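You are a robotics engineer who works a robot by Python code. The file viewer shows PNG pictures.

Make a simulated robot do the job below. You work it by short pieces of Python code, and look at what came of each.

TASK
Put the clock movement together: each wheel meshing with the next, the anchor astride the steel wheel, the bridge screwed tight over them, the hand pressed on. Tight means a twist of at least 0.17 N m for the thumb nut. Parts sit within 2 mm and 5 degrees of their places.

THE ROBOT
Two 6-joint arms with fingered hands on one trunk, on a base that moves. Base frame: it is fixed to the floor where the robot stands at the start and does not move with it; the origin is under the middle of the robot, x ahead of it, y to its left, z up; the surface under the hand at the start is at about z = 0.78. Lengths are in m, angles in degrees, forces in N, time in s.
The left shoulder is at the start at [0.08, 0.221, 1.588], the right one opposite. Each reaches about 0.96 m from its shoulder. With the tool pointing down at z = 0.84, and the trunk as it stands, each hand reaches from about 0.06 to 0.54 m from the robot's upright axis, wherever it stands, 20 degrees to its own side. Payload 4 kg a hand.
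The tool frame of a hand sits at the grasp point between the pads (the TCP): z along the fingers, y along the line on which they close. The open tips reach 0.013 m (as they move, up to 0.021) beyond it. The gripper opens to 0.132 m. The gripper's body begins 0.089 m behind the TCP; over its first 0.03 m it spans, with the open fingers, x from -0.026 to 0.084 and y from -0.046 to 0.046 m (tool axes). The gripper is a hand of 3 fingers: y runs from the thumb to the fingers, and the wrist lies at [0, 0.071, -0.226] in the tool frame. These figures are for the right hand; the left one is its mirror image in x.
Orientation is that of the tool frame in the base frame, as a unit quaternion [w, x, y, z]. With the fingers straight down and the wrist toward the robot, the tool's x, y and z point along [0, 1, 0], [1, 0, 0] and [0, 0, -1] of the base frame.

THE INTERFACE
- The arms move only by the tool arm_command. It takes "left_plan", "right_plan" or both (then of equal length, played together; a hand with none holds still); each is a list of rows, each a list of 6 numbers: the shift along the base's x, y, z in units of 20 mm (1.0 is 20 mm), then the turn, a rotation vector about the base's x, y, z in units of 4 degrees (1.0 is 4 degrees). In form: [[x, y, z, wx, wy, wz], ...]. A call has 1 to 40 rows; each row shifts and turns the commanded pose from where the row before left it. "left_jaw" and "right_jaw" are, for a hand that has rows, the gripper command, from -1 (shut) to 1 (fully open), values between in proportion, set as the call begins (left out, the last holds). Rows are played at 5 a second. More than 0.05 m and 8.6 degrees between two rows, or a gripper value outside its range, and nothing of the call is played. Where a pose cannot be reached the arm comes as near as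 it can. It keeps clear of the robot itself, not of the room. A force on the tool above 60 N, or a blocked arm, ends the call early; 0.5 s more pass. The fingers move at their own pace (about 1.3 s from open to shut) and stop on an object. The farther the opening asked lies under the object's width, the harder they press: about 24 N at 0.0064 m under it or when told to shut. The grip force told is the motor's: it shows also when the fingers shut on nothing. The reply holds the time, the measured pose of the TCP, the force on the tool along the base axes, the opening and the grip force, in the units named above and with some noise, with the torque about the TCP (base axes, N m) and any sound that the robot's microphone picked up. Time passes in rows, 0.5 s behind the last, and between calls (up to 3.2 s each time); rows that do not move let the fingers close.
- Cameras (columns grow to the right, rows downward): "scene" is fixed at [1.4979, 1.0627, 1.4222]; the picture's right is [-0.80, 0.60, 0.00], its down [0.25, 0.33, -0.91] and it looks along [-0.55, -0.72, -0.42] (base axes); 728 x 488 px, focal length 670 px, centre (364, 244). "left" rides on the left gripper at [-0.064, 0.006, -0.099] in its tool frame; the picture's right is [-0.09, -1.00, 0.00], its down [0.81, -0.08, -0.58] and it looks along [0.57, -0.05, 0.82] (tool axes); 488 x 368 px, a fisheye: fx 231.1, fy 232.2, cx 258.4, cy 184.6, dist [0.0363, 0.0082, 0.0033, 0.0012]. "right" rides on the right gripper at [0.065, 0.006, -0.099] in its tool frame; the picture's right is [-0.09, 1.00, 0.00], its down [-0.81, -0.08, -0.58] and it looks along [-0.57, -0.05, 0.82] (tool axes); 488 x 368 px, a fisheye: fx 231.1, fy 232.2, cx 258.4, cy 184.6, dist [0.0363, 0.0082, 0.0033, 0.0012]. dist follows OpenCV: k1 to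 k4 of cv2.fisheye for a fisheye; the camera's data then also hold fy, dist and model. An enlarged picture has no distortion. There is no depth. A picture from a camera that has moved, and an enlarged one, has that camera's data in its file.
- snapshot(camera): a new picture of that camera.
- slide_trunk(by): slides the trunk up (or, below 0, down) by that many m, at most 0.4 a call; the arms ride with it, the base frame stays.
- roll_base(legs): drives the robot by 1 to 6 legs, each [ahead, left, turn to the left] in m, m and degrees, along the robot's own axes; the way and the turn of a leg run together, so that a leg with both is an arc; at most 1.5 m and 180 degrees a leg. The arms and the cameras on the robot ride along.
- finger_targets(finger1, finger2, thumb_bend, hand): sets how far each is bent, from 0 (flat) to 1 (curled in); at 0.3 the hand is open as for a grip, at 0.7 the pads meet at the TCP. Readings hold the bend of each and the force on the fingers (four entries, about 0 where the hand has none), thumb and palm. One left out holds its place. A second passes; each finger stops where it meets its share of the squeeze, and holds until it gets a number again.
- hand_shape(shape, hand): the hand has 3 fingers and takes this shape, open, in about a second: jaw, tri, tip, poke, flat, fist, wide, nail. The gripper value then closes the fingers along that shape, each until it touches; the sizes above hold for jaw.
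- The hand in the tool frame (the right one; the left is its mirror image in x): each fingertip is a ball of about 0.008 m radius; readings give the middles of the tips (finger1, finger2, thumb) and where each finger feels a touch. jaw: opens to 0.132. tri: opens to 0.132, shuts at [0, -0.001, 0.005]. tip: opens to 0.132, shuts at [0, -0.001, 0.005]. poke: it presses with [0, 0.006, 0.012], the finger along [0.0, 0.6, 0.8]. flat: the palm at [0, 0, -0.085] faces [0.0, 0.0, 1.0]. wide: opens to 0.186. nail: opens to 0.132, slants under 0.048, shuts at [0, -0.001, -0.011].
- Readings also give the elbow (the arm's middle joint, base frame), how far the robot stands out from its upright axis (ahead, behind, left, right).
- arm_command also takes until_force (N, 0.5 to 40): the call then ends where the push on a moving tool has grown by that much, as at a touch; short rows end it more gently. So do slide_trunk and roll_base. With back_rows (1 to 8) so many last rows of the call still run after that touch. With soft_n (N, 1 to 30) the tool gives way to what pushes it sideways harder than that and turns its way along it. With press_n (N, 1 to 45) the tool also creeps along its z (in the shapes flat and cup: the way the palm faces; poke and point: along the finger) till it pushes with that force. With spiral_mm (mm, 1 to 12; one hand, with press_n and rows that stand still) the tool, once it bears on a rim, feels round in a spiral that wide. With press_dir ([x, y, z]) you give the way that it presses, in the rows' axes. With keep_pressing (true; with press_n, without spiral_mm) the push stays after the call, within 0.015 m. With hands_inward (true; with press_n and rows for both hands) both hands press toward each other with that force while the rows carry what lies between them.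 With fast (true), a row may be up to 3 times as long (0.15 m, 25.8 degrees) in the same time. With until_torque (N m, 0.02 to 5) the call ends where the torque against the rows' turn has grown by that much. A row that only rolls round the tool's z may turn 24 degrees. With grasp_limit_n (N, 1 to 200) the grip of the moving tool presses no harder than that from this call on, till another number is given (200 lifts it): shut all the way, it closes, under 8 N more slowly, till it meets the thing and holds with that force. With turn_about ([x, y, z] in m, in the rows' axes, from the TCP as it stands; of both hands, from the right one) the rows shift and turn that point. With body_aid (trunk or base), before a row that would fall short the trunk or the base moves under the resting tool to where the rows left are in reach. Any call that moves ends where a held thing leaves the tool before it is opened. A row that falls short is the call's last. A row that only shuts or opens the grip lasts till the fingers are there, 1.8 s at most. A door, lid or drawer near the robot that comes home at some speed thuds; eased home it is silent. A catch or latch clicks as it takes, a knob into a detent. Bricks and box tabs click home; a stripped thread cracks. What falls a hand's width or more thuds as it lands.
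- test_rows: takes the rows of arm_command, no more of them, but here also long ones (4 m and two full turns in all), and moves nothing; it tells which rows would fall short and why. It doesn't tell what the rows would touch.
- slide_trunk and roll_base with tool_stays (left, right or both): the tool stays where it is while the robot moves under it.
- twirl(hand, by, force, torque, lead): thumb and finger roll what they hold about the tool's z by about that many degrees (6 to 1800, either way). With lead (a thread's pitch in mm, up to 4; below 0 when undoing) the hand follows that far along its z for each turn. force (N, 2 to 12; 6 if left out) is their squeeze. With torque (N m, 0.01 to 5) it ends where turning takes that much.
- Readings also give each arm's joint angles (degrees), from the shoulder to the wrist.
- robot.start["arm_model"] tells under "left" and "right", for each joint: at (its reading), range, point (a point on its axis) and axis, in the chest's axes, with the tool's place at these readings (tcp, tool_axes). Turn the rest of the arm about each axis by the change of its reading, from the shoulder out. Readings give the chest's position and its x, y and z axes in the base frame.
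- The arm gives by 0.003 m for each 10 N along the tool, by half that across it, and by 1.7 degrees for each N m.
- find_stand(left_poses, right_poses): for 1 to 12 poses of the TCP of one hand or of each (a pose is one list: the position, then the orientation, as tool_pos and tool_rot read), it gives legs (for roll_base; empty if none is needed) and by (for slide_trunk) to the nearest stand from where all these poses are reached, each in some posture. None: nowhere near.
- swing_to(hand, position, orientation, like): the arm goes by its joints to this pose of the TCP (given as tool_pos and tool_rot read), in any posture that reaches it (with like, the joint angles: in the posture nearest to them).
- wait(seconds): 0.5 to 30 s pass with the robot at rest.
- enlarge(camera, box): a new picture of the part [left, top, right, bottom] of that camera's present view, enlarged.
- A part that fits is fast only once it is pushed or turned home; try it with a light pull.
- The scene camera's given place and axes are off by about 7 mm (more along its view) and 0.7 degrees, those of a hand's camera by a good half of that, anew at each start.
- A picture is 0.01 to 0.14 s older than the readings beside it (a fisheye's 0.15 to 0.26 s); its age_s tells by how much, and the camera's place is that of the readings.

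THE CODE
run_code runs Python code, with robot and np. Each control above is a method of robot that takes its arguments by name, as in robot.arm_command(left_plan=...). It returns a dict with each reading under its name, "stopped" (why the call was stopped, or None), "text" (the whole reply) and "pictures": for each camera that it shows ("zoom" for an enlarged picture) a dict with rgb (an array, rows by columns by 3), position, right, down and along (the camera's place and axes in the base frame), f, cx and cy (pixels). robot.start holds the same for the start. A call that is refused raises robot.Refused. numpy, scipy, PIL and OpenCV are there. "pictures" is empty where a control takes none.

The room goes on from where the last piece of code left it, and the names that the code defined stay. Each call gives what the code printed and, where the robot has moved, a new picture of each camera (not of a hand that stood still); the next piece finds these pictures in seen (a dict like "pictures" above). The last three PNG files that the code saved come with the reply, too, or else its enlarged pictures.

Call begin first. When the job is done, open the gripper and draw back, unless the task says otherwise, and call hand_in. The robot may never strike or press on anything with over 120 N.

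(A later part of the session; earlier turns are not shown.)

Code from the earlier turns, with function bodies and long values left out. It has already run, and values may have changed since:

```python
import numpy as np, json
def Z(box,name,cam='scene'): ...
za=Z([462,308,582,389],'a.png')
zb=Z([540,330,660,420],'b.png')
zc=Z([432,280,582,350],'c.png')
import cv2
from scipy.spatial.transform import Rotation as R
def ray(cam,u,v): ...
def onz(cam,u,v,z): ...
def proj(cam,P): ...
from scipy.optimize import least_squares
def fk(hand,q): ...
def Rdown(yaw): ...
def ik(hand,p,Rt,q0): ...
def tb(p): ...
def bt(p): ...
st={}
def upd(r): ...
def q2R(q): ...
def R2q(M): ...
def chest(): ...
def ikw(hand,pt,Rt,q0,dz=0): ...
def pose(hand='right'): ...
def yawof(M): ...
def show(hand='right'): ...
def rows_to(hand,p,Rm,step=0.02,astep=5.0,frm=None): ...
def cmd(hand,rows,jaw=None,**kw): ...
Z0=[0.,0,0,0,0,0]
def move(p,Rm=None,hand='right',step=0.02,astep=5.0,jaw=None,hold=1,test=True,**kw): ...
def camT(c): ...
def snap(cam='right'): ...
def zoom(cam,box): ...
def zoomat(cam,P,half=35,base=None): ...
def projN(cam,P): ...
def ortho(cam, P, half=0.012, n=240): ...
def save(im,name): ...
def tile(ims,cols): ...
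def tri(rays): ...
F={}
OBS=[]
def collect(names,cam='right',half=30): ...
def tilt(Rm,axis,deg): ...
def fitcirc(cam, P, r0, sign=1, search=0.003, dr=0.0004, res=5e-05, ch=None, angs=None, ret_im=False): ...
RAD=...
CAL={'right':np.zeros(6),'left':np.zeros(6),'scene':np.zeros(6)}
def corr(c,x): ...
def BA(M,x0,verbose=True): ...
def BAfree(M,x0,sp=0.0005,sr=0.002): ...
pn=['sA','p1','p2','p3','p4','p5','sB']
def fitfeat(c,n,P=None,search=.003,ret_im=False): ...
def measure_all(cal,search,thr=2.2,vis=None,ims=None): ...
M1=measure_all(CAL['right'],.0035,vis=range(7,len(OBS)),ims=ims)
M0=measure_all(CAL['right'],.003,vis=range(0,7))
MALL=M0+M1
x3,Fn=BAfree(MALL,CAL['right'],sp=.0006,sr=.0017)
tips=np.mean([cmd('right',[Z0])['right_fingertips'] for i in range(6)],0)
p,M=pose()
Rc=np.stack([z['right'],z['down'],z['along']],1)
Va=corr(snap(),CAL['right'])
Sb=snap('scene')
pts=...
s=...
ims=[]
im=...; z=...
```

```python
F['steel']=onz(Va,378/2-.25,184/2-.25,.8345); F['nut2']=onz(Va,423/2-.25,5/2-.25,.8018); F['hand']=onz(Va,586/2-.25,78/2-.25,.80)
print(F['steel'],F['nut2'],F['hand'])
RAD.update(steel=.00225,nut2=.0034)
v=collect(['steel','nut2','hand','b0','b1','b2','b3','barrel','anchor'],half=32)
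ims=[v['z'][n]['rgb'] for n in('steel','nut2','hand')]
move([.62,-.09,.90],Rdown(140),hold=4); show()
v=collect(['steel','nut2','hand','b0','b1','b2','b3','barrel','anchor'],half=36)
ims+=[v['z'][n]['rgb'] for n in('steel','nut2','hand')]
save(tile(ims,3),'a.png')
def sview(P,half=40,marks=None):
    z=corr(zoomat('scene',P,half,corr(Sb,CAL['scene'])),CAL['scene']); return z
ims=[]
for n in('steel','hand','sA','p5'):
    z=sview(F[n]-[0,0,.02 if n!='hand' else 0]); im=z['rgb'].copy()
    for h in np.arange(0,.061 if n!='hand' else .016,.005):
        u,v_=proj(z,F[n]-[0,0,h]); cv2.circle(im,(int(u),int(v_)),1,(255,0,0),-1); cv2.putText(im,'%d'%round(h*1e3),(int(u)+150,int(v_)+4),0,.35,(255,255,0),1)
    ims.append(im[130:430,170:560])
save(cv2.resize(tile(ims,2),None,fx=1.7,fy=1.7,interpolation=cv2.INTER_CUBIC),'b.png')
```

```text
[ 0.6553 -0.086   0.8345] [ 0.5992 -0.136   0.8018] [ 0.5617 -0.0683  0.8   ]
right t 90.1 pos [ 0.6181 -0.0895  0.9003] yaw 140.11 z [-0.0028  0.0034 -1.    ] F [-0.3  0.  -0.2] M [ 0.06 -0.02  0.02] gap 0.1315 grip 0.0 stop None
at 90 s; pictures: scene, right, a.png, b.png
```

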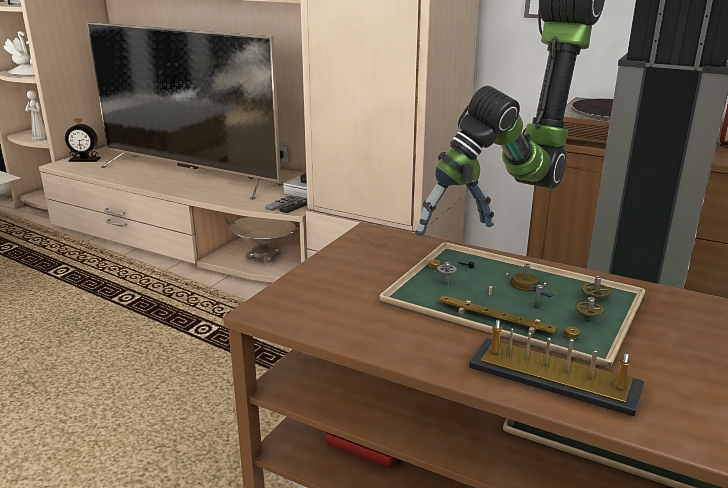

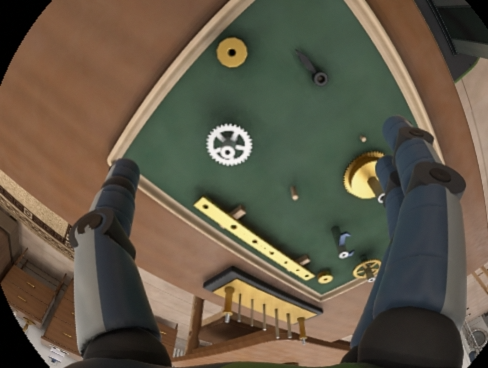

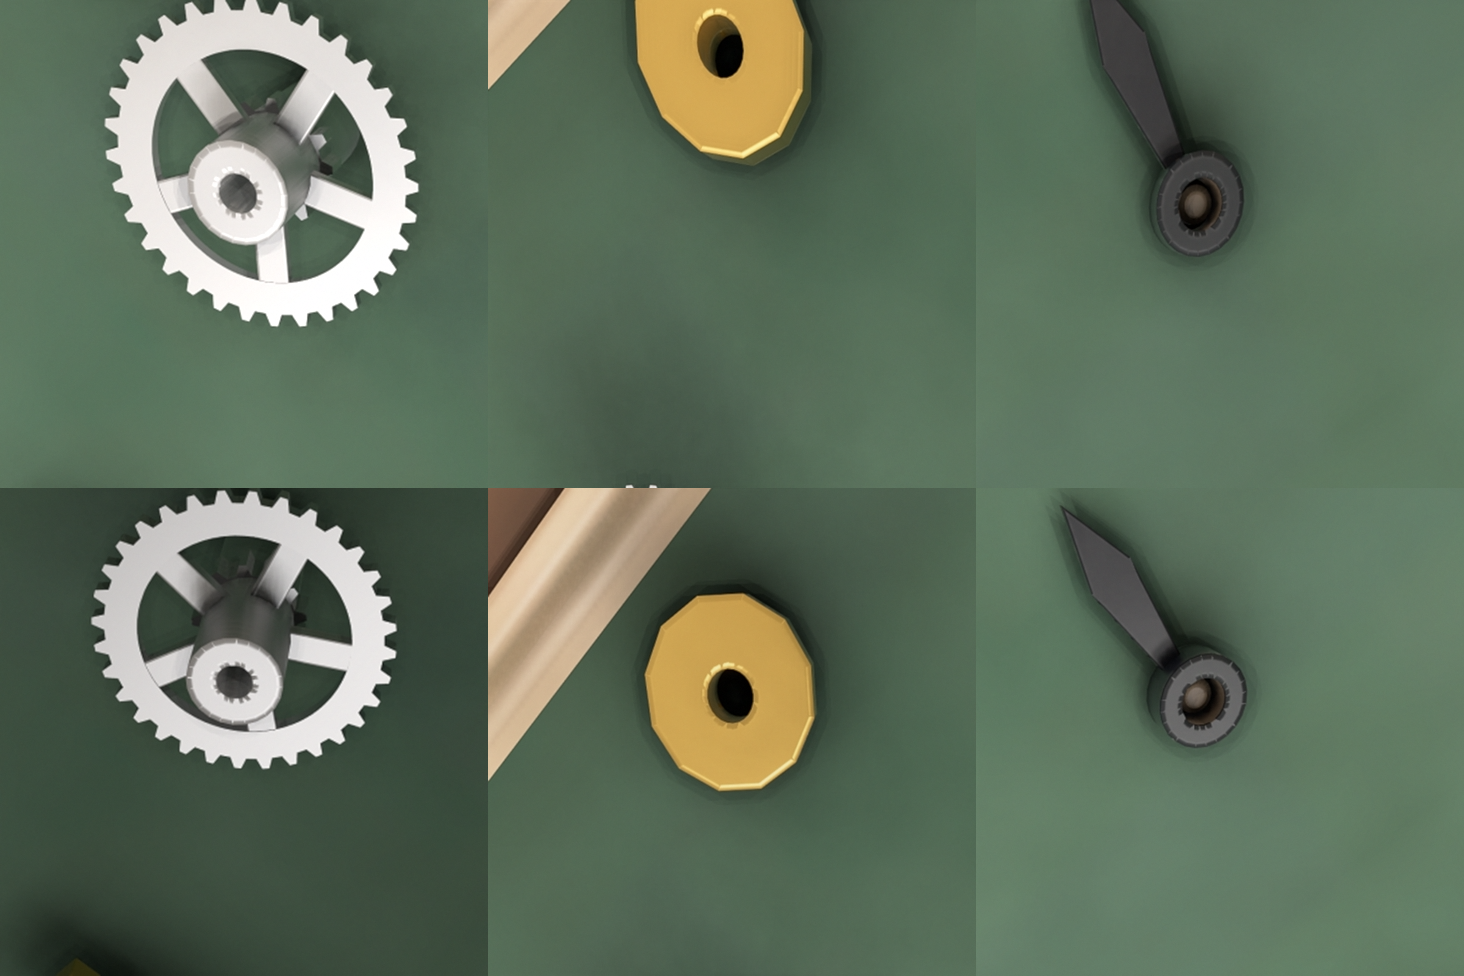

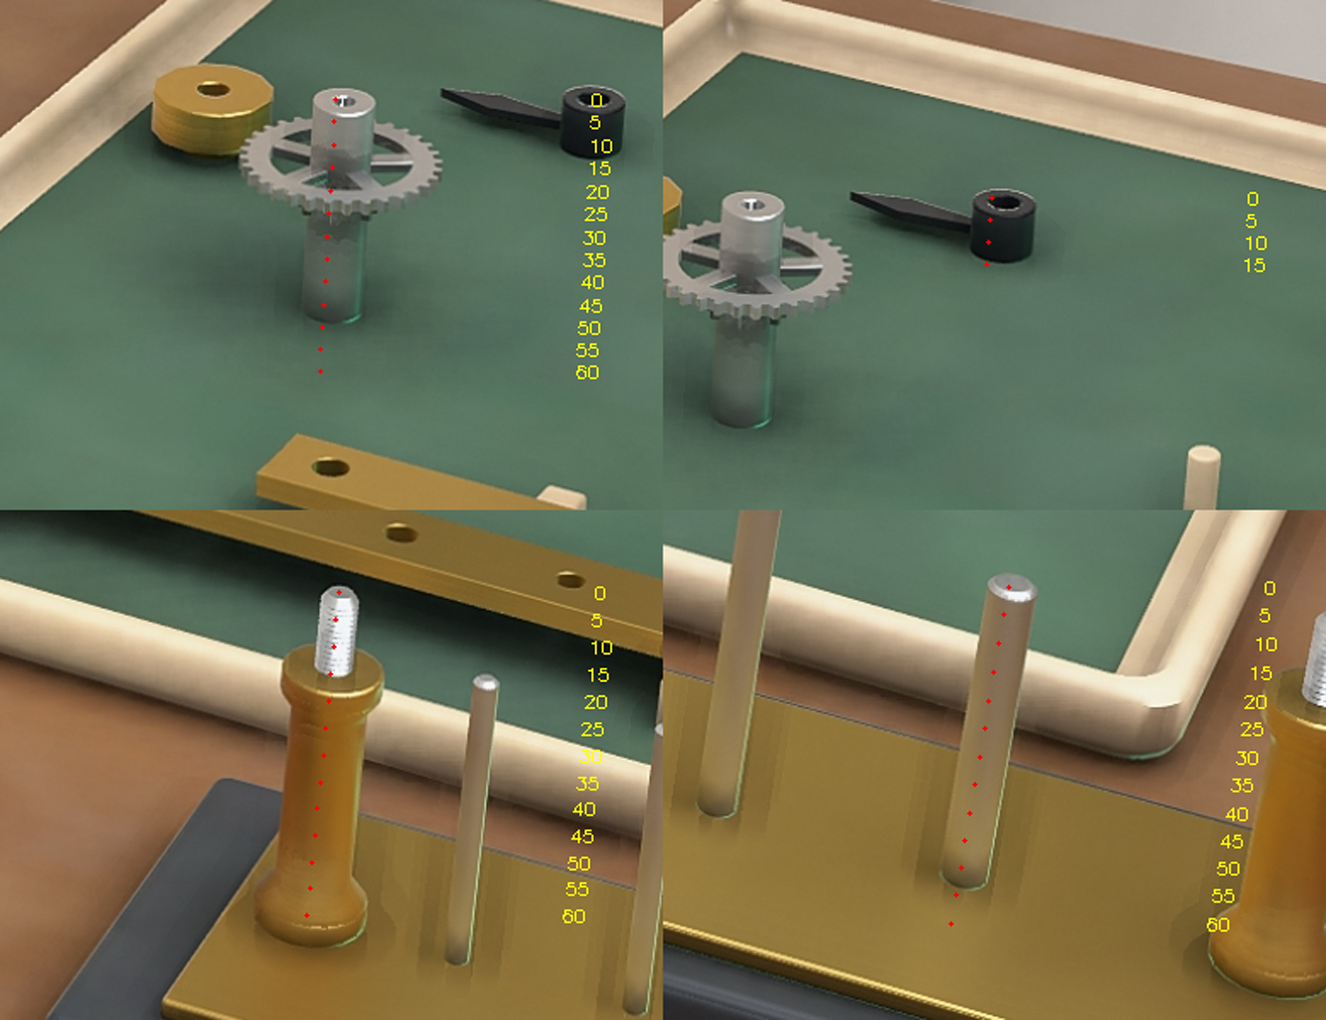

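```python
M2=measure_all(CAL['right'],.004,vis=range(13,len(OBS)))
print([(m[0],m[1]) for m in M2])
MALL=M0+M1+M2
x3,Fn=BAfree(MALL,CAL['right'],sp=.0006,sr=.0017)
for n in Fn: print(n,Fn[n])
F.update(Fn); CAL['right']=x3
def localize(v,names=None,search=.003,verbose=True,thr=2.1,sp=.0007,sr=.002):
    # returns rigid correction (dt, rotvec about tool point) of the reading so that camera agrees with the map
    cal=CAL[v['cam']]; obs=[]
    for n in v['z']:
        if n not in RAD or (names and n not in names): continue
        c=corr(v['z'][n],cal); f=fitfeat(c,n,search=search)
        if f['score']>thr and f['med']<8e-5: obs.append((n,)+ray(c,*proj(c,f['C'])))
    p0=v['pose'][0]
    def f(x):
        Rv=R.from_rotvec(x[3:]).as_matrix(); out=[]
        for n,o,d in obs:
            o=p0+Rv@(o-p0)+x[:3]; d=Rv@d; q=F[n]-o; out.append((q-d*(q@d))/.00005)
        return np.concatenate(out+[x[:3]/sp,x[3:]/sr])
    s=least_squares(f,np.zeros(6),x_scale=.001,loss='soft_l1',f_scale=2)
    e=np.linalg.norm(s.fun[:-6].reshape(-1,3),axis=1)*.05
    if verbose: print('loc',(s.x[:3]*1e3).round(2),np.degrees(s.x[3:]).round(2),{o[0]:round(float(a),2) for o,a in zip(obs,e)})
    v['dx']=s.x; Rv=R.from_rotvec(s.x[3:]).as_matrix(); v['true']=(p0+s.x[:3],Rv@v['pose'][1]); return s.x
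def truecam(v,c):
    c=corr(c,CAL[v['cam']]); x=v['dx']; Rv=R.from_rotvec(x[3:]).as_matrix(); p0=v['pose'][0]
    c['position']=p0+Rv@(c['position']-p0)+x[:3]
    for k in('right','down','along'): c[k]=Rv@c[k]
    return c
ims=[]
for vi,n,h in((6,'third',.020),(6,'center',.026),(14,'steel',.013),(0,'barrel',.029),(6,'anchor',.012),(14,'hand',.005)):
    v=OBS[vi]; localize(v)
    im=ortho(truecam(v,v['z'][n]),F[n]-[0,0,h],.035,501); cv2.drawMarker(im,(250,250),(255,0,0)); ims.append(im)
save(tile(ims,3),'a.png')
```

```text
[(13, 'steel'), (13, 'nut2'), (13, 'b0'), (13, 'b1'), (13, 'b2'), (13, 'b3'), (13, 'barrel'), (13, 'anchor'), (14, 'steel'), (14, 'nut2'), (14, 'b0'), (14, 'b1'), (14, 'b2'), (14, 'b3'), (14, 'anchor')]
cal mm [2.1989 7.7072 4.3988] deg [-0.1073 -0.2077  0.0953] sd [0.5789 3.066  4.2934] rms 0.035946248793174006
 view 0 [ 0.45 -0.7   0.62] [ 0.05 -0.05  0.03] read z [-0.0009  0.0018 -1.    ]
 view 1 [ 0.72 -0.95 -0.07] [-0.07 -0.03  0.03] read z [-0.0018 -0.0009 -1.    ]
 view 2 [0.4  0.64 0.47] [0.05 0.07 0.06] read z [ 0.005  -0.0052 -1.    ]
 view 3 [ 0.13 -0.5   0.42] [ 0.02 -0.04 -0.07] read z [-0.0019  0.0041 -1.    ]
 view 4 [-0.45 -0.75 -0.25] [-0.11  0.19 -0.2 ] read z [ 0.0038  0.0012 -1.    ]
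 view 5 [-1.17 -0.09  0.45] [-0.12  0.18 -0.09] read z [-0.001  -0.0027 -1.    ]
 view 6 [0.84 0.74 0.  ] [-0.08 -0.05 -0.03] read z [-0.0079  0.0042 -1.    ]
 view 7 [ 0.12  0.31 -0.12] [ 0.08  0.04 -0.08] read z [ 0.005   0.0033 -1.    ]
 view 8 [ 0.02 -0.05 -0.29] [0.09 0.08 0.09] read z [-0.0045 -0.0001 -1.    ]
 view 9 [0.32 0.6  0.15] [ 0.01  0.02 -0.03] read z [ 0.0019 -0.0035 -1.    ]
 view 10 [ 0.29  0.38 -0.37] [-0.06 -0.03  0.05] read z [-0.0004  0.002  -1.    ]
 view 11 [-0.71  0.81 -0.34] [-0.11 -0.02  0.03] read z [ 0.0045  0.0004 -1.    ]
 view 12 [-0.77 -1.03  0.13] [ 0.09 -0.07 -0.03] read z [-0.0016 -0.0012 -1.    ]
 view 13 [ 0.03  0.23 -0.15] [ 0.12 -0.13  0.18] read z [ 0.0007  0.0044 -1.    ]
 view 14 [-0.52  0.08 -0.59] [-0.   -0.13  0.02] read z [-0.0028  0.0034 -1.    ]
anchor [0.6624 0.1045 0.8345]
b0 [ 0.7406 -0.0504  0.8039]
b1 [ 0.7422 -0.0061  0.8039]
b2 [0.7435 0.0309 0.8038]
b3 [0.7447 0.0647 0.8037]
b4 [0.7458 0.0956 0.8036]
b5 [0.7468 0.1245 0.8036]
b6 [0.7477 0.149  0.8036]
barrel [0.5837 0.0571 0.8344]
center [0.5706 0.1927 0.8344]
nut1 [0.7356 0.1864 0.8018]
nut2 [ 0.5997 -0.1353  0.8017]
p1 [0.8665 0.1143 0.8526]
p2 [0.8664 0.1432 0.8525]
p3 [0.8662 0.174  0.8526]
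p4 [0.866  0.2078 0.8613]
p5 [0.8659 0.2446 0.8529]
sA [0.8666 0.0899 0.862 ]
sB [0.8658 0.2891 0.8621]
steel [ 0.6558 -0.0849  0.8344]
third [0.6657 0.1992 0.8345]
loc [0.84 0.74 0.  ] [-0.08 -0.05 -0.02] {'b3': 0.02, 'b4': 0.02, 'b5': 0.04, 'b6': 0.02, 'nut1': 0.02, 'anchor': 0.03, 'third': 0.02, 'center': 0.0}
loc [0.84 0.74 0.  ] [-0.08 -0.05 -0.02] {'b3': 0.02, 'b4': 0.02, 'b5': 0.04, 'b6': 0.02, 'nut1': 0.02, 'anchor': 0.03, 'third': 0.02, 'center': 0.0}
loc [-0.51  0.08 -0.59] [-0.   -0.12  0.02] {'steel': 0.0, 'nut2': 0.01, 'b0': 0.04, 'b1': 0.05, 'b2': 0.02, 'b3': 0.04, 'anchor': 0.04}
loc [ 0.45 -0.7   0.62] [ 0.05 -0.05  0.03] {'b0': 0.05, 'b1': 0.04, 'b2': 0.06, 'b3': 0.04, 'b4': 0.05, 'b5': 0.02, 'b6': 0.01, 'nut1': 0.03, 'anchor': 0.02, 'third': 0.01, 'center': 0.01, 'barrel': 0.01}
loc [0.84 0.74 0.  ] [-0.08 -0.05 -0.02] {'b3': 0.02, 'b4': 0.02, 'b5': 0.04, 'b6': 0.02, 'nut1': 0.02, 'anchor': 0.03, 'third': 0.02, 'center': 0.0}
loc [-0.51  0.08 -0.59] [-0.   -0.12  0.02] {'steel': 0.0, 'nut2': 0.01, 'b0': 0.04, 'b1': 0.05, 'b2': 0.02, 'b3': 0.04, 'anchor': 0.04}
at 90 s; pictures: a.png
```

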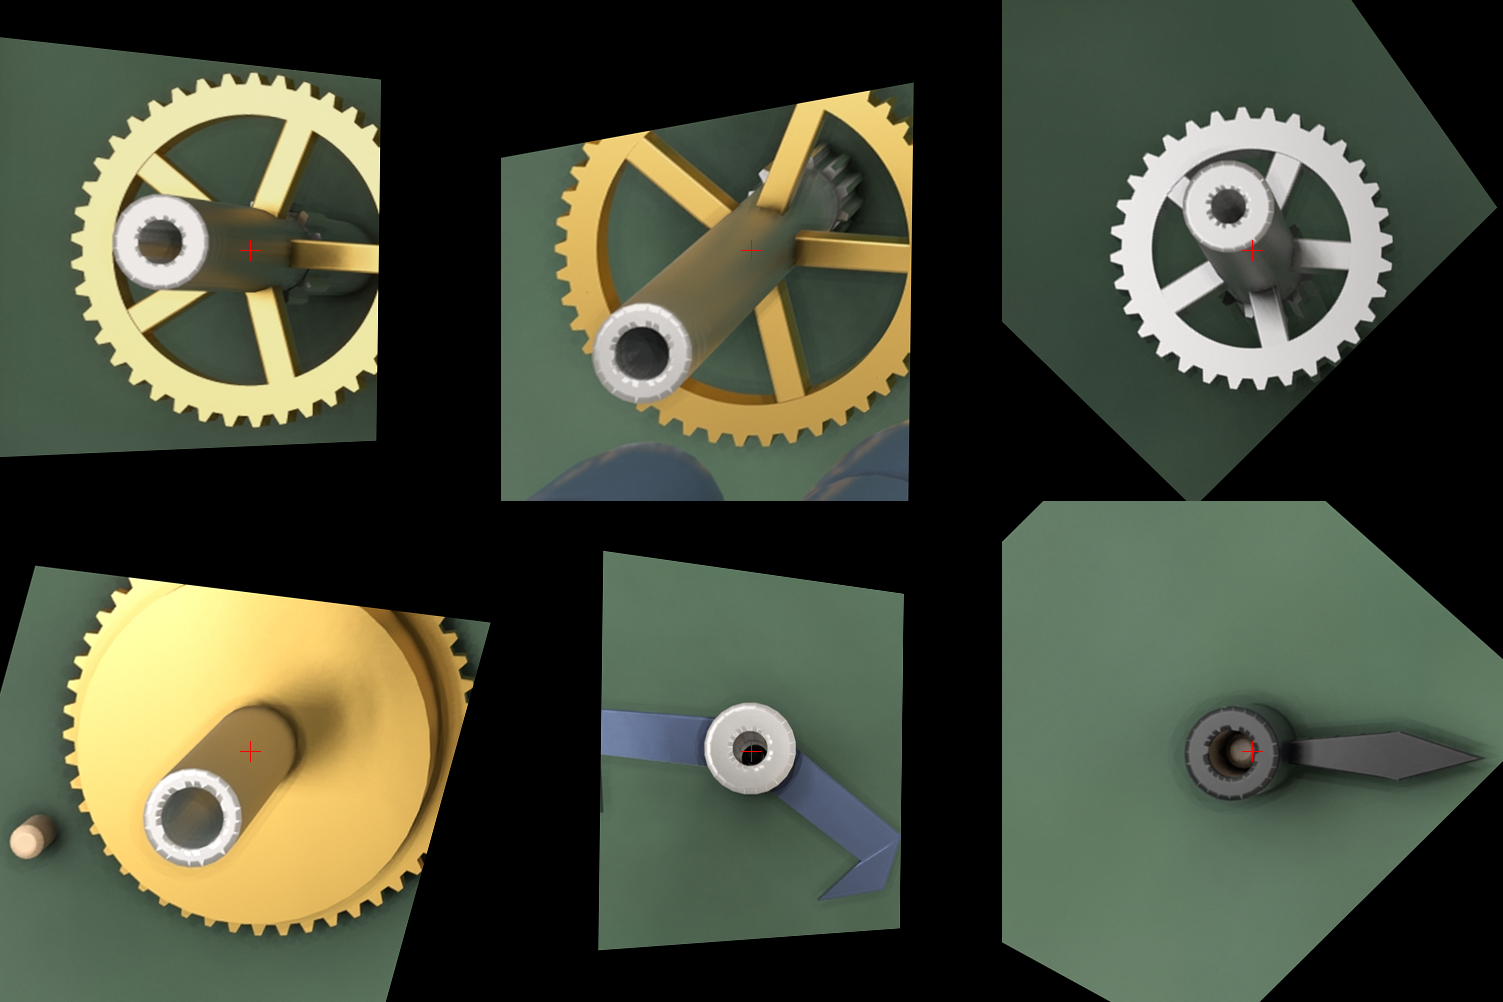

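```python
upd(robot.hand_shape(shape='jaw',hand='right'))
Mg=Rdown(172)
OFF=np.array([0,0.0034,0])
def tcp_for(axis_pt,M,depth): # arbor top at tool coords (0,0.0034,-depth)
    return np.array(axis_pt)-M@np.array([0,0.0034,-depth])
move([.60,.02,.92],Rdown(160),jaw=-0.4)
tg=tcp_for(F['barrel'],Mg,0)+[0,0,.03]
move(tg,Mg,hold=3); show()
tray=['barrel','anchor','center','third','nut1','b3','b4','b5','b6','b2']
v=collect(tray,half=26); localize(v); print('true-target',(v['true'][0]-tg)*1e3,v['true'][1][:,2])
for k in range(2):
    pt,Mt=v['true']; p,M=pose()
    move(p+tg-pt,Mg@Mt.T@M,hold=3); show()
    v=collect(tray,half=26); localize(v); print('true-target',(v['true'][0]-tg)*1e3,v['true'][1][:,2])
```

```text
right t 94.6 pos [0.5892 0.0567 0.8649] yaw 171.90 z [-0.0018 -0.001  -1.    ] F [-0.3  0.5 -0.3] M [0.01 0.01 0.01] gap 0.0386 grip 0.1 stop None
loc [ 0.19  0.62 -0.13] [ 0.04 -0.09  0.04] {'anchor': 0.04, 'center': 0.02, 'third': 0.06, 'nut1': 0.04, 'b3': 0.02, 'b4': 0.03, 'b2': 0.04}
true-target [2.272  0.6962 0.3367] [-0.0001 -0.0003 -1.    ]
right t 95.5 pos [0.5843 0.056  0.8652] yaw 171.90 z [-0.0027  0.0008 -1.    ] F [-0.1 -0.3  0.3] M [0.01 0.02 0.01] gap 0.0386 grip 0.0 stop None
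loc [ 1.13  1.02 -0.27] [ 0.04 -0.04  0.13] {'anchor': 0.02, 'center': 0.01, 'third': 0.03, 'nut1': 0.03, 'b3': 0.0, 'b4': 0.04, 'b2': 0.03}
true-target [-1.6809  0.4428  0.4978] [-0.002   0.0014 -1.    ]
right t 96.4 pos [0.5846 0.0565 0.8635] yaw 171.90 z [-0.0027  0.0008 -1.    ] F [0.1 0.7 0.2] M [-0.02 -0.01  0.  ] gap 0.0386 grip 0.1 stop None
loc [-0.01  0.63  0.71] [ 0.02 -0.07  0.06] {'anchor': 0.01, 'center': 0.02, 'third': 0.02, 'nut1': 0.01, 'b3': 0.01, 'b4': 0.03, 'b2': 0.03}
true-target [-2.482   0.5569 -0.2299] [-0.0014  0.0011 -1.    ]
at 96 s; pictures: scene, right, 342_zoom.png, 343_zoom.png, 344_zoom.png
```

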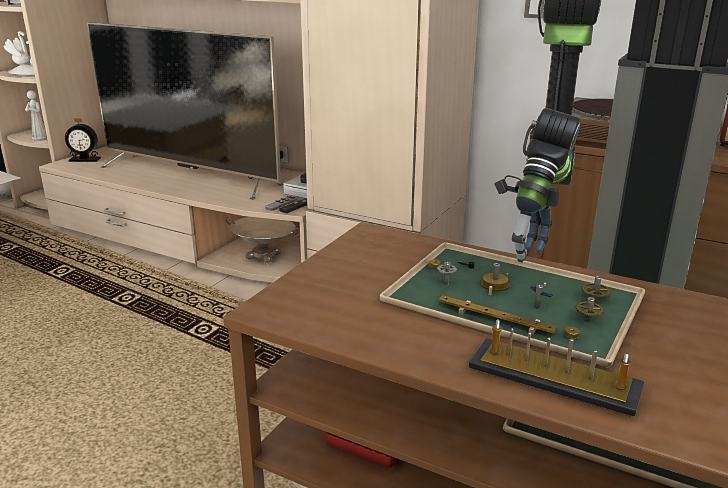

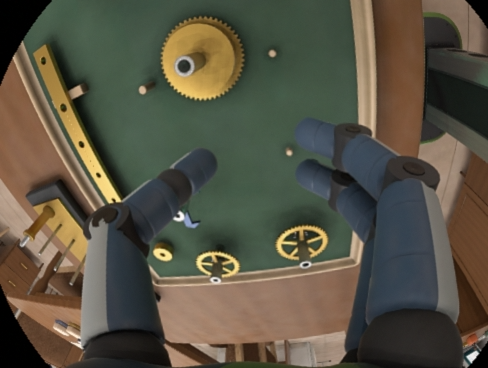

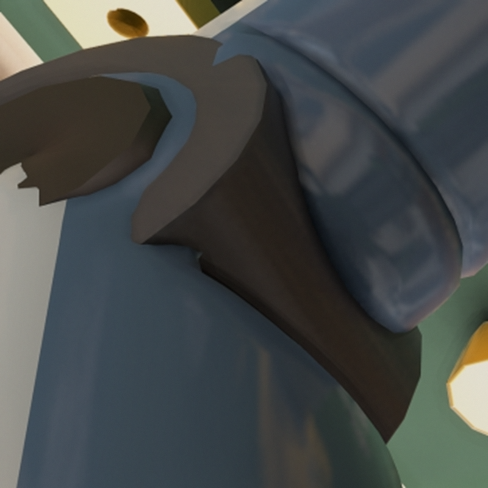

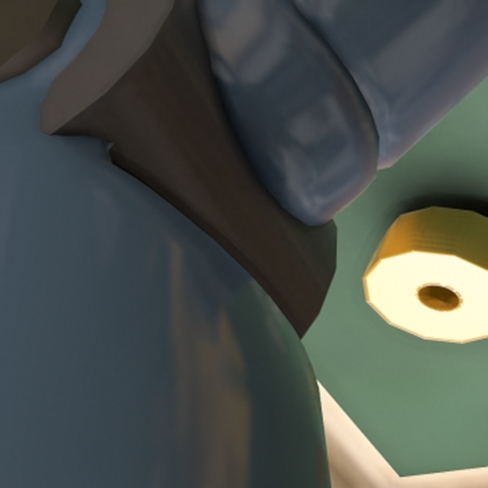

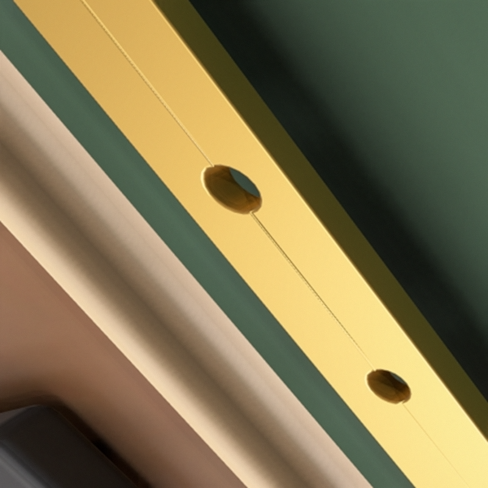

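```python
LOG=[]
def upd(r):
    for k,v in r.items():
        if k not in('pictures','text'): st[k]=v
    LOG.append(r['text'])
    for ln in r['text'].split('\n'):
        if any(w in ln.lower() for w in('sound','heard','click','thud','crack')): print('!!',ln)
    return r
print(st.keys())
c=truecam(OBS[-1],OBS[-1]['base'])
print('barrel',onz(c,184,66,.8344))
for n,(u,v_,z) in dict(tall=(142,90,.805),s1=(272,54,.795),s2=(289,153,.795)).items(): print(n,onz(c,u,v_,z))
c0=truecam(OBS[0],OBS[0]['base'])
for n,(u,v_,z) in dict(tall=(242,49,.805),s1=(343,30,.795),s2=(351,109,.795)).items(): print('before',n,onz(c0,u,v_,z))
save(tile([o['base']['rgb'] for o in OBS[-4:]],2),'a.png')
save(zoom('scene',[370,230,660,425])['rgb'],'b.png')
```

```text
dict_keys(['stopped', 'time', 'left_tool_pos', 'left_tool_rot', 'left_wrist_force', 'left_moment', 'left_finger_gap', 'left_grasp_force', 'left_shape', 'left_bend', 'left_finger forces', 'left_fingertips', 'left_joint angles', 'left_elbow', 'right_tool_pos', 'right_tool_rot', 'right_wrist_force', 'right_moment', 'right_finger_gap', 'right_grasp_force', 'right_shape', 'right_bend', 'right_finger forces', 'right_fingertips', 'right_joint angles', 'right_elbow', 'trunk travel left (down, up)', 'robot x, y, heading', 'stands out', 'chest position', 'chest axes', 'arm_model', 'left_mean force', 'right_mean force', "right joints allow a turn about the tool's z of"])
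barrel [0.614  0.0038 0.8344]
tall [0.6602 0.0096 0.805 ]
s1 [0.5649 0.0132 0.795 ]
s2 [0.5676 0.0922 0.795 ]
before tall [0.6592 0.0098 0.805 ]
before s1 [0.5654 0.0129 0.795 ]
before s2 [0.5684 0.092  0.795 ]
at 96 s; pictures: a.png, b.png
```

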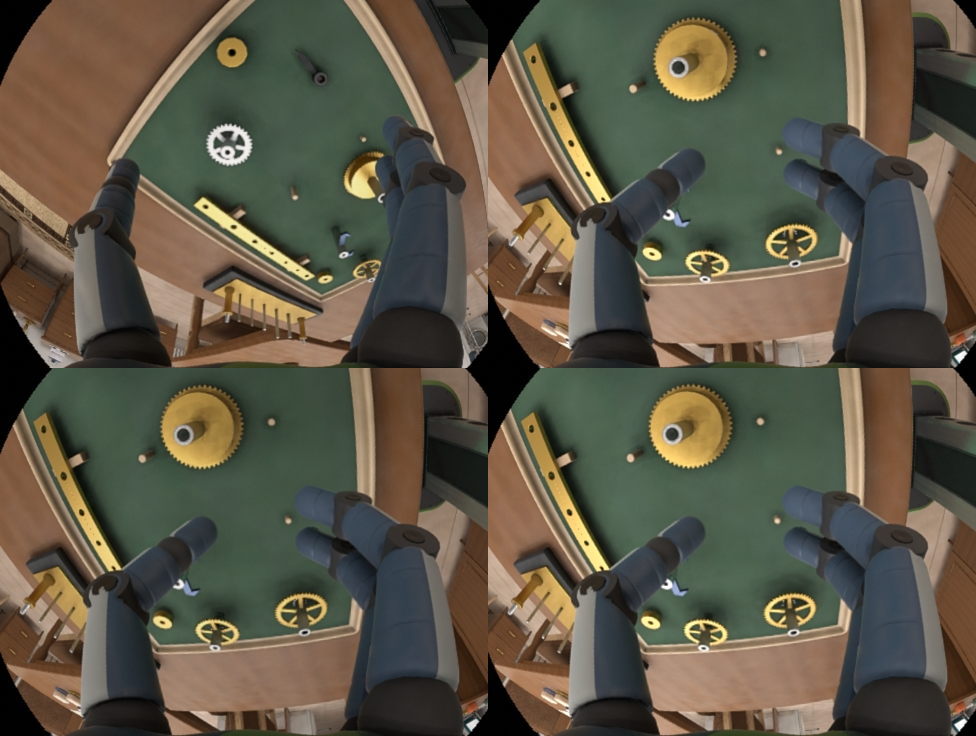

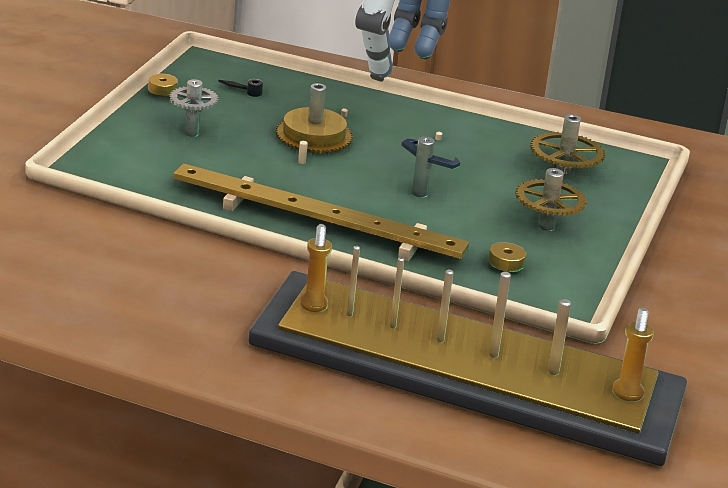

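```python
F['barrel']=np.array([.614,.0038,.8344])
Mg=Rdown(165)
tg=tcp_for(F['barrel'],Mg,0)+[0,0,.035]
move(tg,Mg,hold=3); show()
def step(d,w=(0,0,0),hand='right',n=1,hold=1,jaw=None,**kw):
    row=[float(v) for v in np.r_[bt(np.array(d,float))/1000/n/0.02,bt(np.array(w,float))/n/4]]
    r=cmd(hand,[row]*n+[Z0]*hold,jaw,**kw)
    if r['stopped']: print('STOPPED',r['stopped'])
    return r
p0=pose()[0]; c=np.zeros(3)
for d in ([0,0,0],[0,0,0],[1,0,0],[1,0,0],[1,0,0],[0,0,0],[-1,0,0],[-1,0,0],[-1,0,0],[0,1,0],[0,1,0],[0,-1,0],[0,-1,0],[0,0,-1],[0,0,-1],[0,0,1],[0,0,1],[0,0,0]):
    step(d,hold=2); c+=d
    print(st['time'],c,((pose()[0]-p0)*1e3).round(1),tb(st['chest position']).round(4),st['right_joint angles'])
print(LOG[-1])
```

```text
right t 97.9 pos [0.6208 0.0016 0.8711] yaw 165.13 z [ 0.0017 -0.0036 -1.    ] F [1.1 0.5 0.3] M [ 0.01 -0.03 -0.03] gap 0.0386 grip 0.1 stop None
98.6 [0. 0. 0.] [ 0.   0.  -0.1] [0.1076 0.2114 1.3108] [-4.4, 3.1, 0.0, 120.8, -12.6, -85.4, -164.0]
99.3 [0. 0. 0.] [ 0.   0.  -0.1] [0.1076 0.2114 1.3108] [-4.4, 3.1, 0.0, 120.8, -12.6, -85.4, -164.0]
100.0 [1. 0. 0.] [-1.  -1.5 -0.1] [0.1077 0.2113 1.3108] [-4.2, 3.2, 0.0, 120.7, -12.5, -85.3, -164.1]
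100.7 [2. 0. 0.] [ 0.2  0.5 -0.4] [0.1077 0.2113 1.3108] [-4.3, 3.3, 0.0, 120.5, -12.5, -85.2, -164.0]
101.4 [3. 0. 0.] [ 1.4  0.4 -1.1] [0.1077 0.2113 1.3108] [-4.2, 3.5, 0.0, 120.3, -12.5, -85.2, -164.1]
102.1 [3. 0. 0.] [ 1.4  0.4 -1.1] [0.1077 0.2113 1.3108] [-4.2, 3.5, 0.0, 120.3, -12.5, -85.2, -164.1]
102.8 [2. 0. 0.] [ 1.1 -0.6 -0.7] [0.1076 0.2114 1.3108] [-4.2, 3.3, 0.0, 120.4, -12.4, -85.1, -164.1]
103.5 [1. 0. 0.] [-2.2 -0.2 -0.2] [0.1076 0.2114 1.3108] [-4.2, 3.2, 0.0, 120.6, -12.5, -85.2, -164.1]
104.2 [0. 0. 0.] [-2.5 -0.9 -1.6] [0.1076 0.2114 1.3108] [-4.2, 3.0, 0.0, 120.7, -12.4, -85.2, -164.1]
105.0 [0. 1. 0.] [-1.9  0.7 -1.2] [0.1076 0.2114 1.3108] [-4.4, 3.0, 0.0, 120.7, -12.6, -85.2, -163.9]
106.2 [0. 2. 0.] [-2.2  0.8 -2.5] [0.1076 0.2114 1.3108] [-4.6, 3.1, 0.0, 120.6, -12.7, -85.2, -163.7]
107.0 [0. 1. 0.] [-3.2 -0.7 -2.6] [0.1076 0.2114 1.3108] [-4.4, 2.9, 0.0, 120.6, -12.6, -85.0, -163.8]
107.7 [0. 0. 0.] [-2.4 -0.2 -0.8] [0.1077 0.2113 1.3108] [-4.3, 3.0, 0.0, 120.6, -12.5, -85.1, -164.0]
108.4 [ 0.  0. -1.] [-1.2 -0.5 -2.4] [0.1076 0.2114 1.3108] [-4.2, 2.9, 0.0, 120.7, -12.5, -85.0, -164.0]
109.1 [ 0.  0. -2.] [-2.4 -0.4 -3.5] [0.1076 0.2114 1.3108] [-4.2, 2.8, 0.0, 120.4, -12.5, -84.7, -163.9]
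109.8 [ 0.  0. -1.] [-2.5 -0.4 -3.1] [0.1076 0.2114 1.3108] [-4.2, 2.8, 0.0, 120.5, -12.5, -84.7, -163.9]
110.5 [0. 0. 0.] [-2.  0. -3.] [0.1076 0.2114 1.3108] [-4.2, 2.9, 0.0, 120.6, -12.5, -85.0, -164.0]
111.2 [0. 0. 0.] [-2.   0.  -2.9] [0.1076 0.2114 1.3108] [-4.2, 2.9, 0.0, 120.6, -12.5, -85.0, -164.0]
time: 111.2
left_tool_pos: [0.3566, 0.817, 0.9707]
left_tool_rot: [0.001, 0.788, -0.615, 0.001]
left_wrist_force: [-0.1, -0.8, -0.1]
left_mean force: [0.02, 0.05, -0.23]
left_moment: [-0.01, 0.03, -0.01]
left_finger_gap: 0.1321
left_grasp_force: 0.1
left_shape: jaw
left_bend: [0.3, 0.3, 0.3]
left_finger forces: [0.1, 0.0, 0.0, 0.0, 0.0, 0.1]
left_fingertips: [[-0.0119, 0.074, 0.0052], [0.0127, 0.0739, 0.0051], [0.0003, -0.075, 0.0035]]
left_joint angles: [23.7, 22.1, 0.0, 113.9, 21.5, -100.3, 156.8]
left_elbow: [0.1091, 0.601, 0.9763]
right_tool_pos: [0.5638, 0.2551, 0.8682]
right_tool_rot: [0.0, 0.762, -0.647, 0.002]
right_wrist_force: [0.4, -0.7, -0.5]
right_mean force: [-0.06, 0.0, -0.17]
right_moment: [0.01, 0.03, 0.01]
right_finger_gap: 0.0386
right_grasp_force: 0.1
right_shape: jaw
right_bend: [0.58, 0.58, 0.58]
right_finger forces: [0.0, 0.0, 0.0, 0.0, 0.0, 0.0]
right_fingertips: [[0.012, 0.0283, 0.0051], [-0.0116, 0.0285, 0.0055], [-0.0008, -0.0292, 0.0041]]
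right_joint angles: [-4.2, 2.9, 0.0, 120.6, -12.5, -85.0, -164.0]
right_elbow: [0.2209, 0.094, 0.9398]
right joints allow a turn about the tool's z of: [60.0, 0.0]
trunk travel left (down, up): [-0.56, 0.28]
robot x, y, heading: [0.0068, 0.2334, 24.5]
stands out: [0.643, 0.29, 0.476, 0.299]
chest position: [0.0115, 0.2369, 1.3108]
chest axes: [[0.9107, 0.4131, -0.0023], [-0.4131, 0.9107, -0.0005], [0.0019, 0.0014, 1.0]]
at 111 s; pictures: scene, right
```

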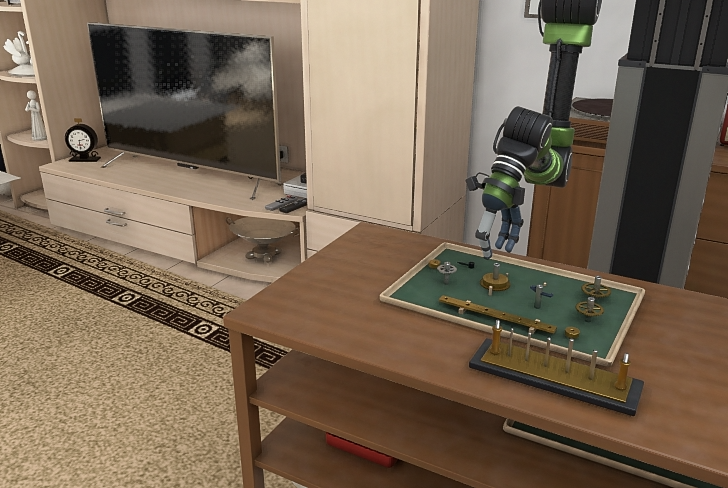

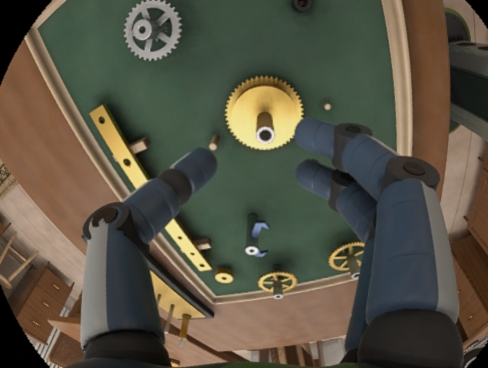

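```python
lm=['steel','b0','b1','anchor','third','nut1']
def look(names,cam='right',half=24,verbose=False,search=.003):
    v=collect(names,cam=cam,half=half); localize(v,verbose=verbose,search=search); return v
v=look(lm,verbose=True); pt0=v['true'][0]; p0=pose()[0]; c=np.zeros(3)
for d in ([0,0,0],[1,0,0],[1,0,0],[-1,0,0],[-1,0,0],[0,.5,0],[0,.5,0],[0,-.5,0],[0,-.5,0],[0,0,-1],[0,0,-5],[0,0,5],[.3,0,0],[.3,0,0]):
    step(d,hold=2); c+=d; v=look(lm)
    print(st['time'],c,'read',((pose()[0]-p0)*1e3).round(1),'true',((v['true'][0]-pt0)*1e3).round(2),v['true'][1][:2,2].round(4),round(yawof(v['true'][1]),2))
save(v['base']['rgb'],'a.png')
```

```text
loc [ 0.06  0.4  -0.27] [ 0.05 -0.05  0.06] {'steel': 0.02, 'b0': 0.05, 'b1': 0.05, 'anchor': 0.02, 'third': 0.03, 'nut1': 0.02}
111.9 [0. 0. 0.] read [-0.  -0.1  0. ] true [-0.08 -0.09  0.06] [ 0.0026 -0.0028] 165.19
112.6 [1. 0. 0.] read [ 0.4 -0.2  1.2] true [0.34 0.56 1.58] [ 0.0035 -0.0036] 165.14
113.3 [2. 0. 0.] read [ 2.2 -1.1  2.6] true [ 2.74 -0.98  3.67] [ 0.0063 -0.0034] 165.08
114.0 [1. 0. 0.] read [ 0.9 -0.6  0.7] true [ 1.14 -0.74  1.87] [ 0.0035 -0.0039] 165.19
114.7 [0. 0. 0.] read [ 0.9 -0.6  0.8] true [ 0.86 -0.66  2.09] [ 0.0035 -0.0039] 165.19
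115.4 [0.  0.5 0. ] read [1.2 0.2 0.5] true [ 2.01 -0.12  0.85] [ 0.0039 -0.0041] 165.16
116.1 [0. 1. 0.] read [1.2 0.2 0.7] true [1.9  0.08 0.83] [ 0.0042 -0.0043] 165.16
116.8 [0.  0.5 0. ] read [1.3 0.2 1. ] true [2.06 0.02 1.3 ] [ 0.0041 -0.0042] 165.16
117.5 [0. 0. 0.] read [0.  0.3 0.5] true [0.05 1.55 0.31] [ 0.0029 -0.004 ] 165.14
118.2 [ 0.  0. -1.] read [0.3 0.2 0. ] true [ 0.36  0.81 -0.13] [ 0.0029 -0.004 ] 165.15
118.9 [ 0.  0. -6.] read [-0.1 -1.6 -4.7] true [ 0.8  -1.15 -4.39] [ 0.0045 -0.0032] 165.14
119.7 [ 0.  0. -1.] read [-0.6 -0.7  0.1] true [-0.09 -0.98  0.36] [ 0.0036 -0.0029] 165.2
120.3 [ 0.3  0.  -1. ] read [-0.5 -0.6  0.5] true [-0.02 -0.93  1.64] [ 0.0037 -0.0028] 165.21
121.0 [ 0.6  0.  -1. ] read [-0.4 -0.7 -0.1] true [ 0.04 -0.94  1.09] [ 0.0037 -0.0027] 165.21
at 121 s; pictures: scene, a.png
```

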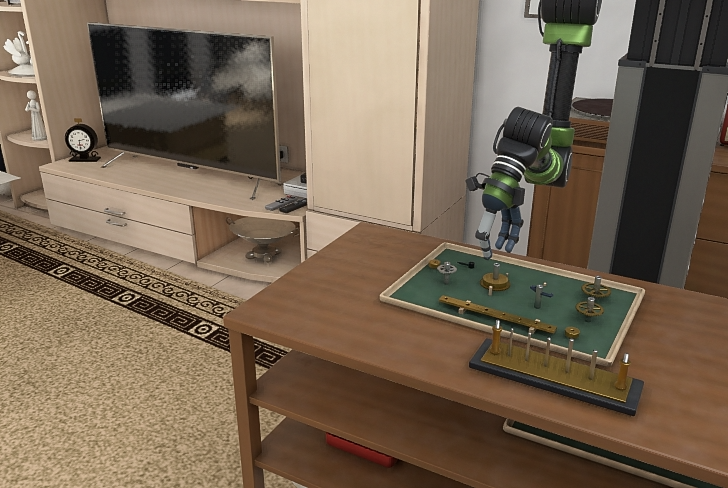

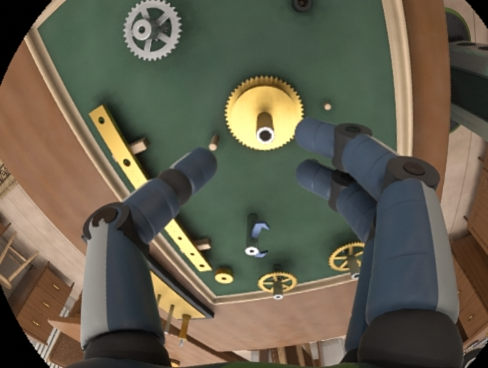

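```python
pt0=v['true'][0]; p0=pose()[0]
def rep(tag):
    v=look(lm); print(tag,st['time'],'read',((pose()[0]-p0)*1e3).round(1),'true',((v['true'][0]-pt0)*1e3).round(2),v['true'][1][:2,2].round(4),round(yawof(v['true'][1]),2),st['stopped']); return v
for by in (0.004,-0.002,-0.002,0.01,-0.01):
    upd(robot.slide_trunk(by=by)); rep('trunk %g'%by)
for by in (0.01,-0.01):
    upd(robot.slide_trunk(by=by,until_force=3)); rep('trunkF %g'%by)
step([0,0,20],hold=2); rep('up20')
for i in range(3):
    cmd('right',[Z0]*1,press_n=1); v=rep('press')
print(LOG[-1][:300])
save(v['base']['rgb'],'a.png')
```

```text
trunk 0.004 121.7 read [ 0.3 -0.   3.1] true [-1.03  0.42  0.71] [ 0.0035 -0.0032] 165.11 None
trunk -0.002 122.5 read [-0.9 -0.   2.4] true [-1.31  0.97  2.45] [ 0.0035 -0.0022] 165.14 None
trunk -0.002 123.2 read [-0.4 -0.  -0.5] true [-0.32 -0.06 -1.3 ] [ 0.0045 -0.0053] 165.23 None
trunk 0.01 124.2 read [ 0.2 -0.2 10. ] true [0.72 0.19 9.42] [ 0.0056 -0.0031] 165.15 None
trunk -0.01 125.0 read [-0.2  1.1 -0.2] true [0.29 0.7  0.62] [ 0.005 -0.005] 165.16 None
trunkF 0.01 126.2 read [-0.2  0.2  8.9] true [-1.78  0.62  7.16] [ 0.0042 -0.0036] 165.07 None
trunkF -0.01 127.5 read [-0.2 -0.4  0.4] true [ 0.21  0.13 -0.39] [ 0.0031 -0.0046] 165.14 None
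up20 128.6 read [-0.8 -0.7 20.1] true [-1.16 -1.89 19.12] [ 0.0038 -0.0048] 165.12 None
press 129.0 read [-0.6 -0.5 20.1] true [-0.7  -1.45 19.35] [ 0.0038 -0.0049] 165.12 None
press 129.4 read [ 0.5 -0.6 19.2] true [ 0.4  -1.46 18.54] [ 0.004  -0.0049] 165.13 None
press 129.9 read [ 0.5 -0.6 18.8] true [ 0.24 -0.76 18.64] [ 0.0028 -0.0033] 165.19 None
time: 129.9
left_tool_pos: [0.3566, 0.816, 0.9708]
left_tool_rot: [0.001, 0.788, -0.615, 0.001]
left_wrist_force: [-0.2, -0.4, 0.1]
left_moment: [0.0, 0.0, -0.03]
left_finger_gap: 0.1321
left_grasp_force: 0.0
left_shape: jaw
left_bend: [0.3, 0.3, 0.3]
left_finger forces: [0.1, 0.0, 0.1, 0.1, 0.0, 0.
at 130 s; pictures: scene, right, a.png
```

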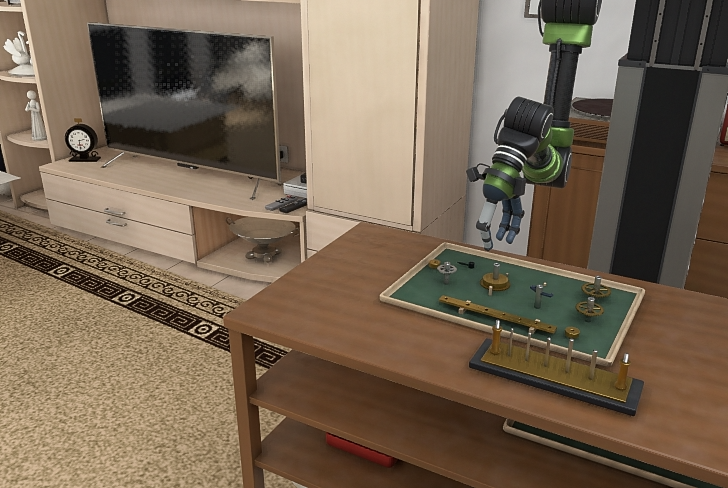

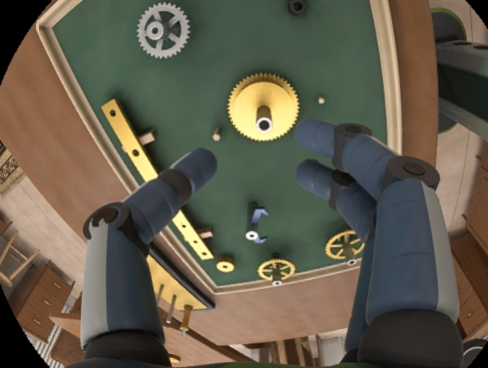

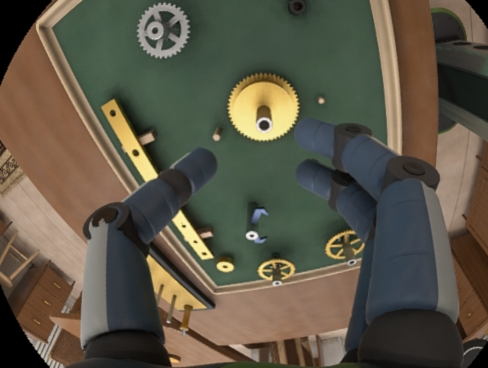

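```python
def measure(v,n,z=None,search=.004,ret=False):
    c=truecam(v,v['z'][n]); P=F[n].copy()
    if z is not None: P[2]=z
    f=fitfeat(c,n,P,search=search,ret_im=True); print(n,f['C'],'r %.2f med %.3f sc %.1f'%(f['r']*1e3,f['med']*1e3,f['score']))
    return f if ret else f['C']
step([0,0,0],hold=2)
v=collect(lm+['barrel'],half=24); localize(v,names=lm); F['barrel']=measure(v,'barrel')
def servo(tg,M,v,**kw):
    pt,Mt=v['true']; p,Mr=pose(v['cam'])
    return move(p+tg-pt,M@Mt.T@Mr,hand=v['cam'],**kw)
tg=tcp_for(F['barrel'],Mg,0.004)
servo(tg,Mg,v,step=.006,hold=2,until_force=4); show()
v=collect(lm+['barrel'],half=24); localize(v,names=lm); measure(v,'barrel')
print('true-target',(v['true'][0]-tg)*1e3,v['true'][1][:,2])
save(zoom('right',[180,80,340,240])['rgb'],'a.png')
save(sview(F['barrel'])['rgb'],'b.png')
```

```text
loc [ 0.3  -0.03  0.39] [ 0.01 -0.06  0.06] {'steel': 0.01, 'b0': 0.05, 'b1': 0.05, 'anchor': 0.02, 'third': 0.02, 'nut1': 0.01}
barrel [0.614  0.004  0.8344] r 3.76 med 0.010 sc 4.2
right t 133.3 pos [0.6155 0.0034 0.8326] yaw 165.13 z [ 0.0017 -0.0036 -1.    ] F [-0.5 -0.2  0. ] M [-0.02  0.01  0.03] gap 0.0386 grip 0.1 stop None
loc [-0.41  0.6   0.29] [-0.05 -0.05  0.01] {'steel': 0.03, 'b0': 0.06, 'b1': 0.03, 'anchor': 0.03, 'third': 0.04, 'nut1': 0.03}
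barrel [0.614  0.0041 0.8344] r 3.76 med 0.013 sc 4.0
true-target [-2.2024  0.8614  2.4875] [ 0.0026 -0.0045 -1.    ]
at 133 s; pictures: scene, right, a.png, b.png
```

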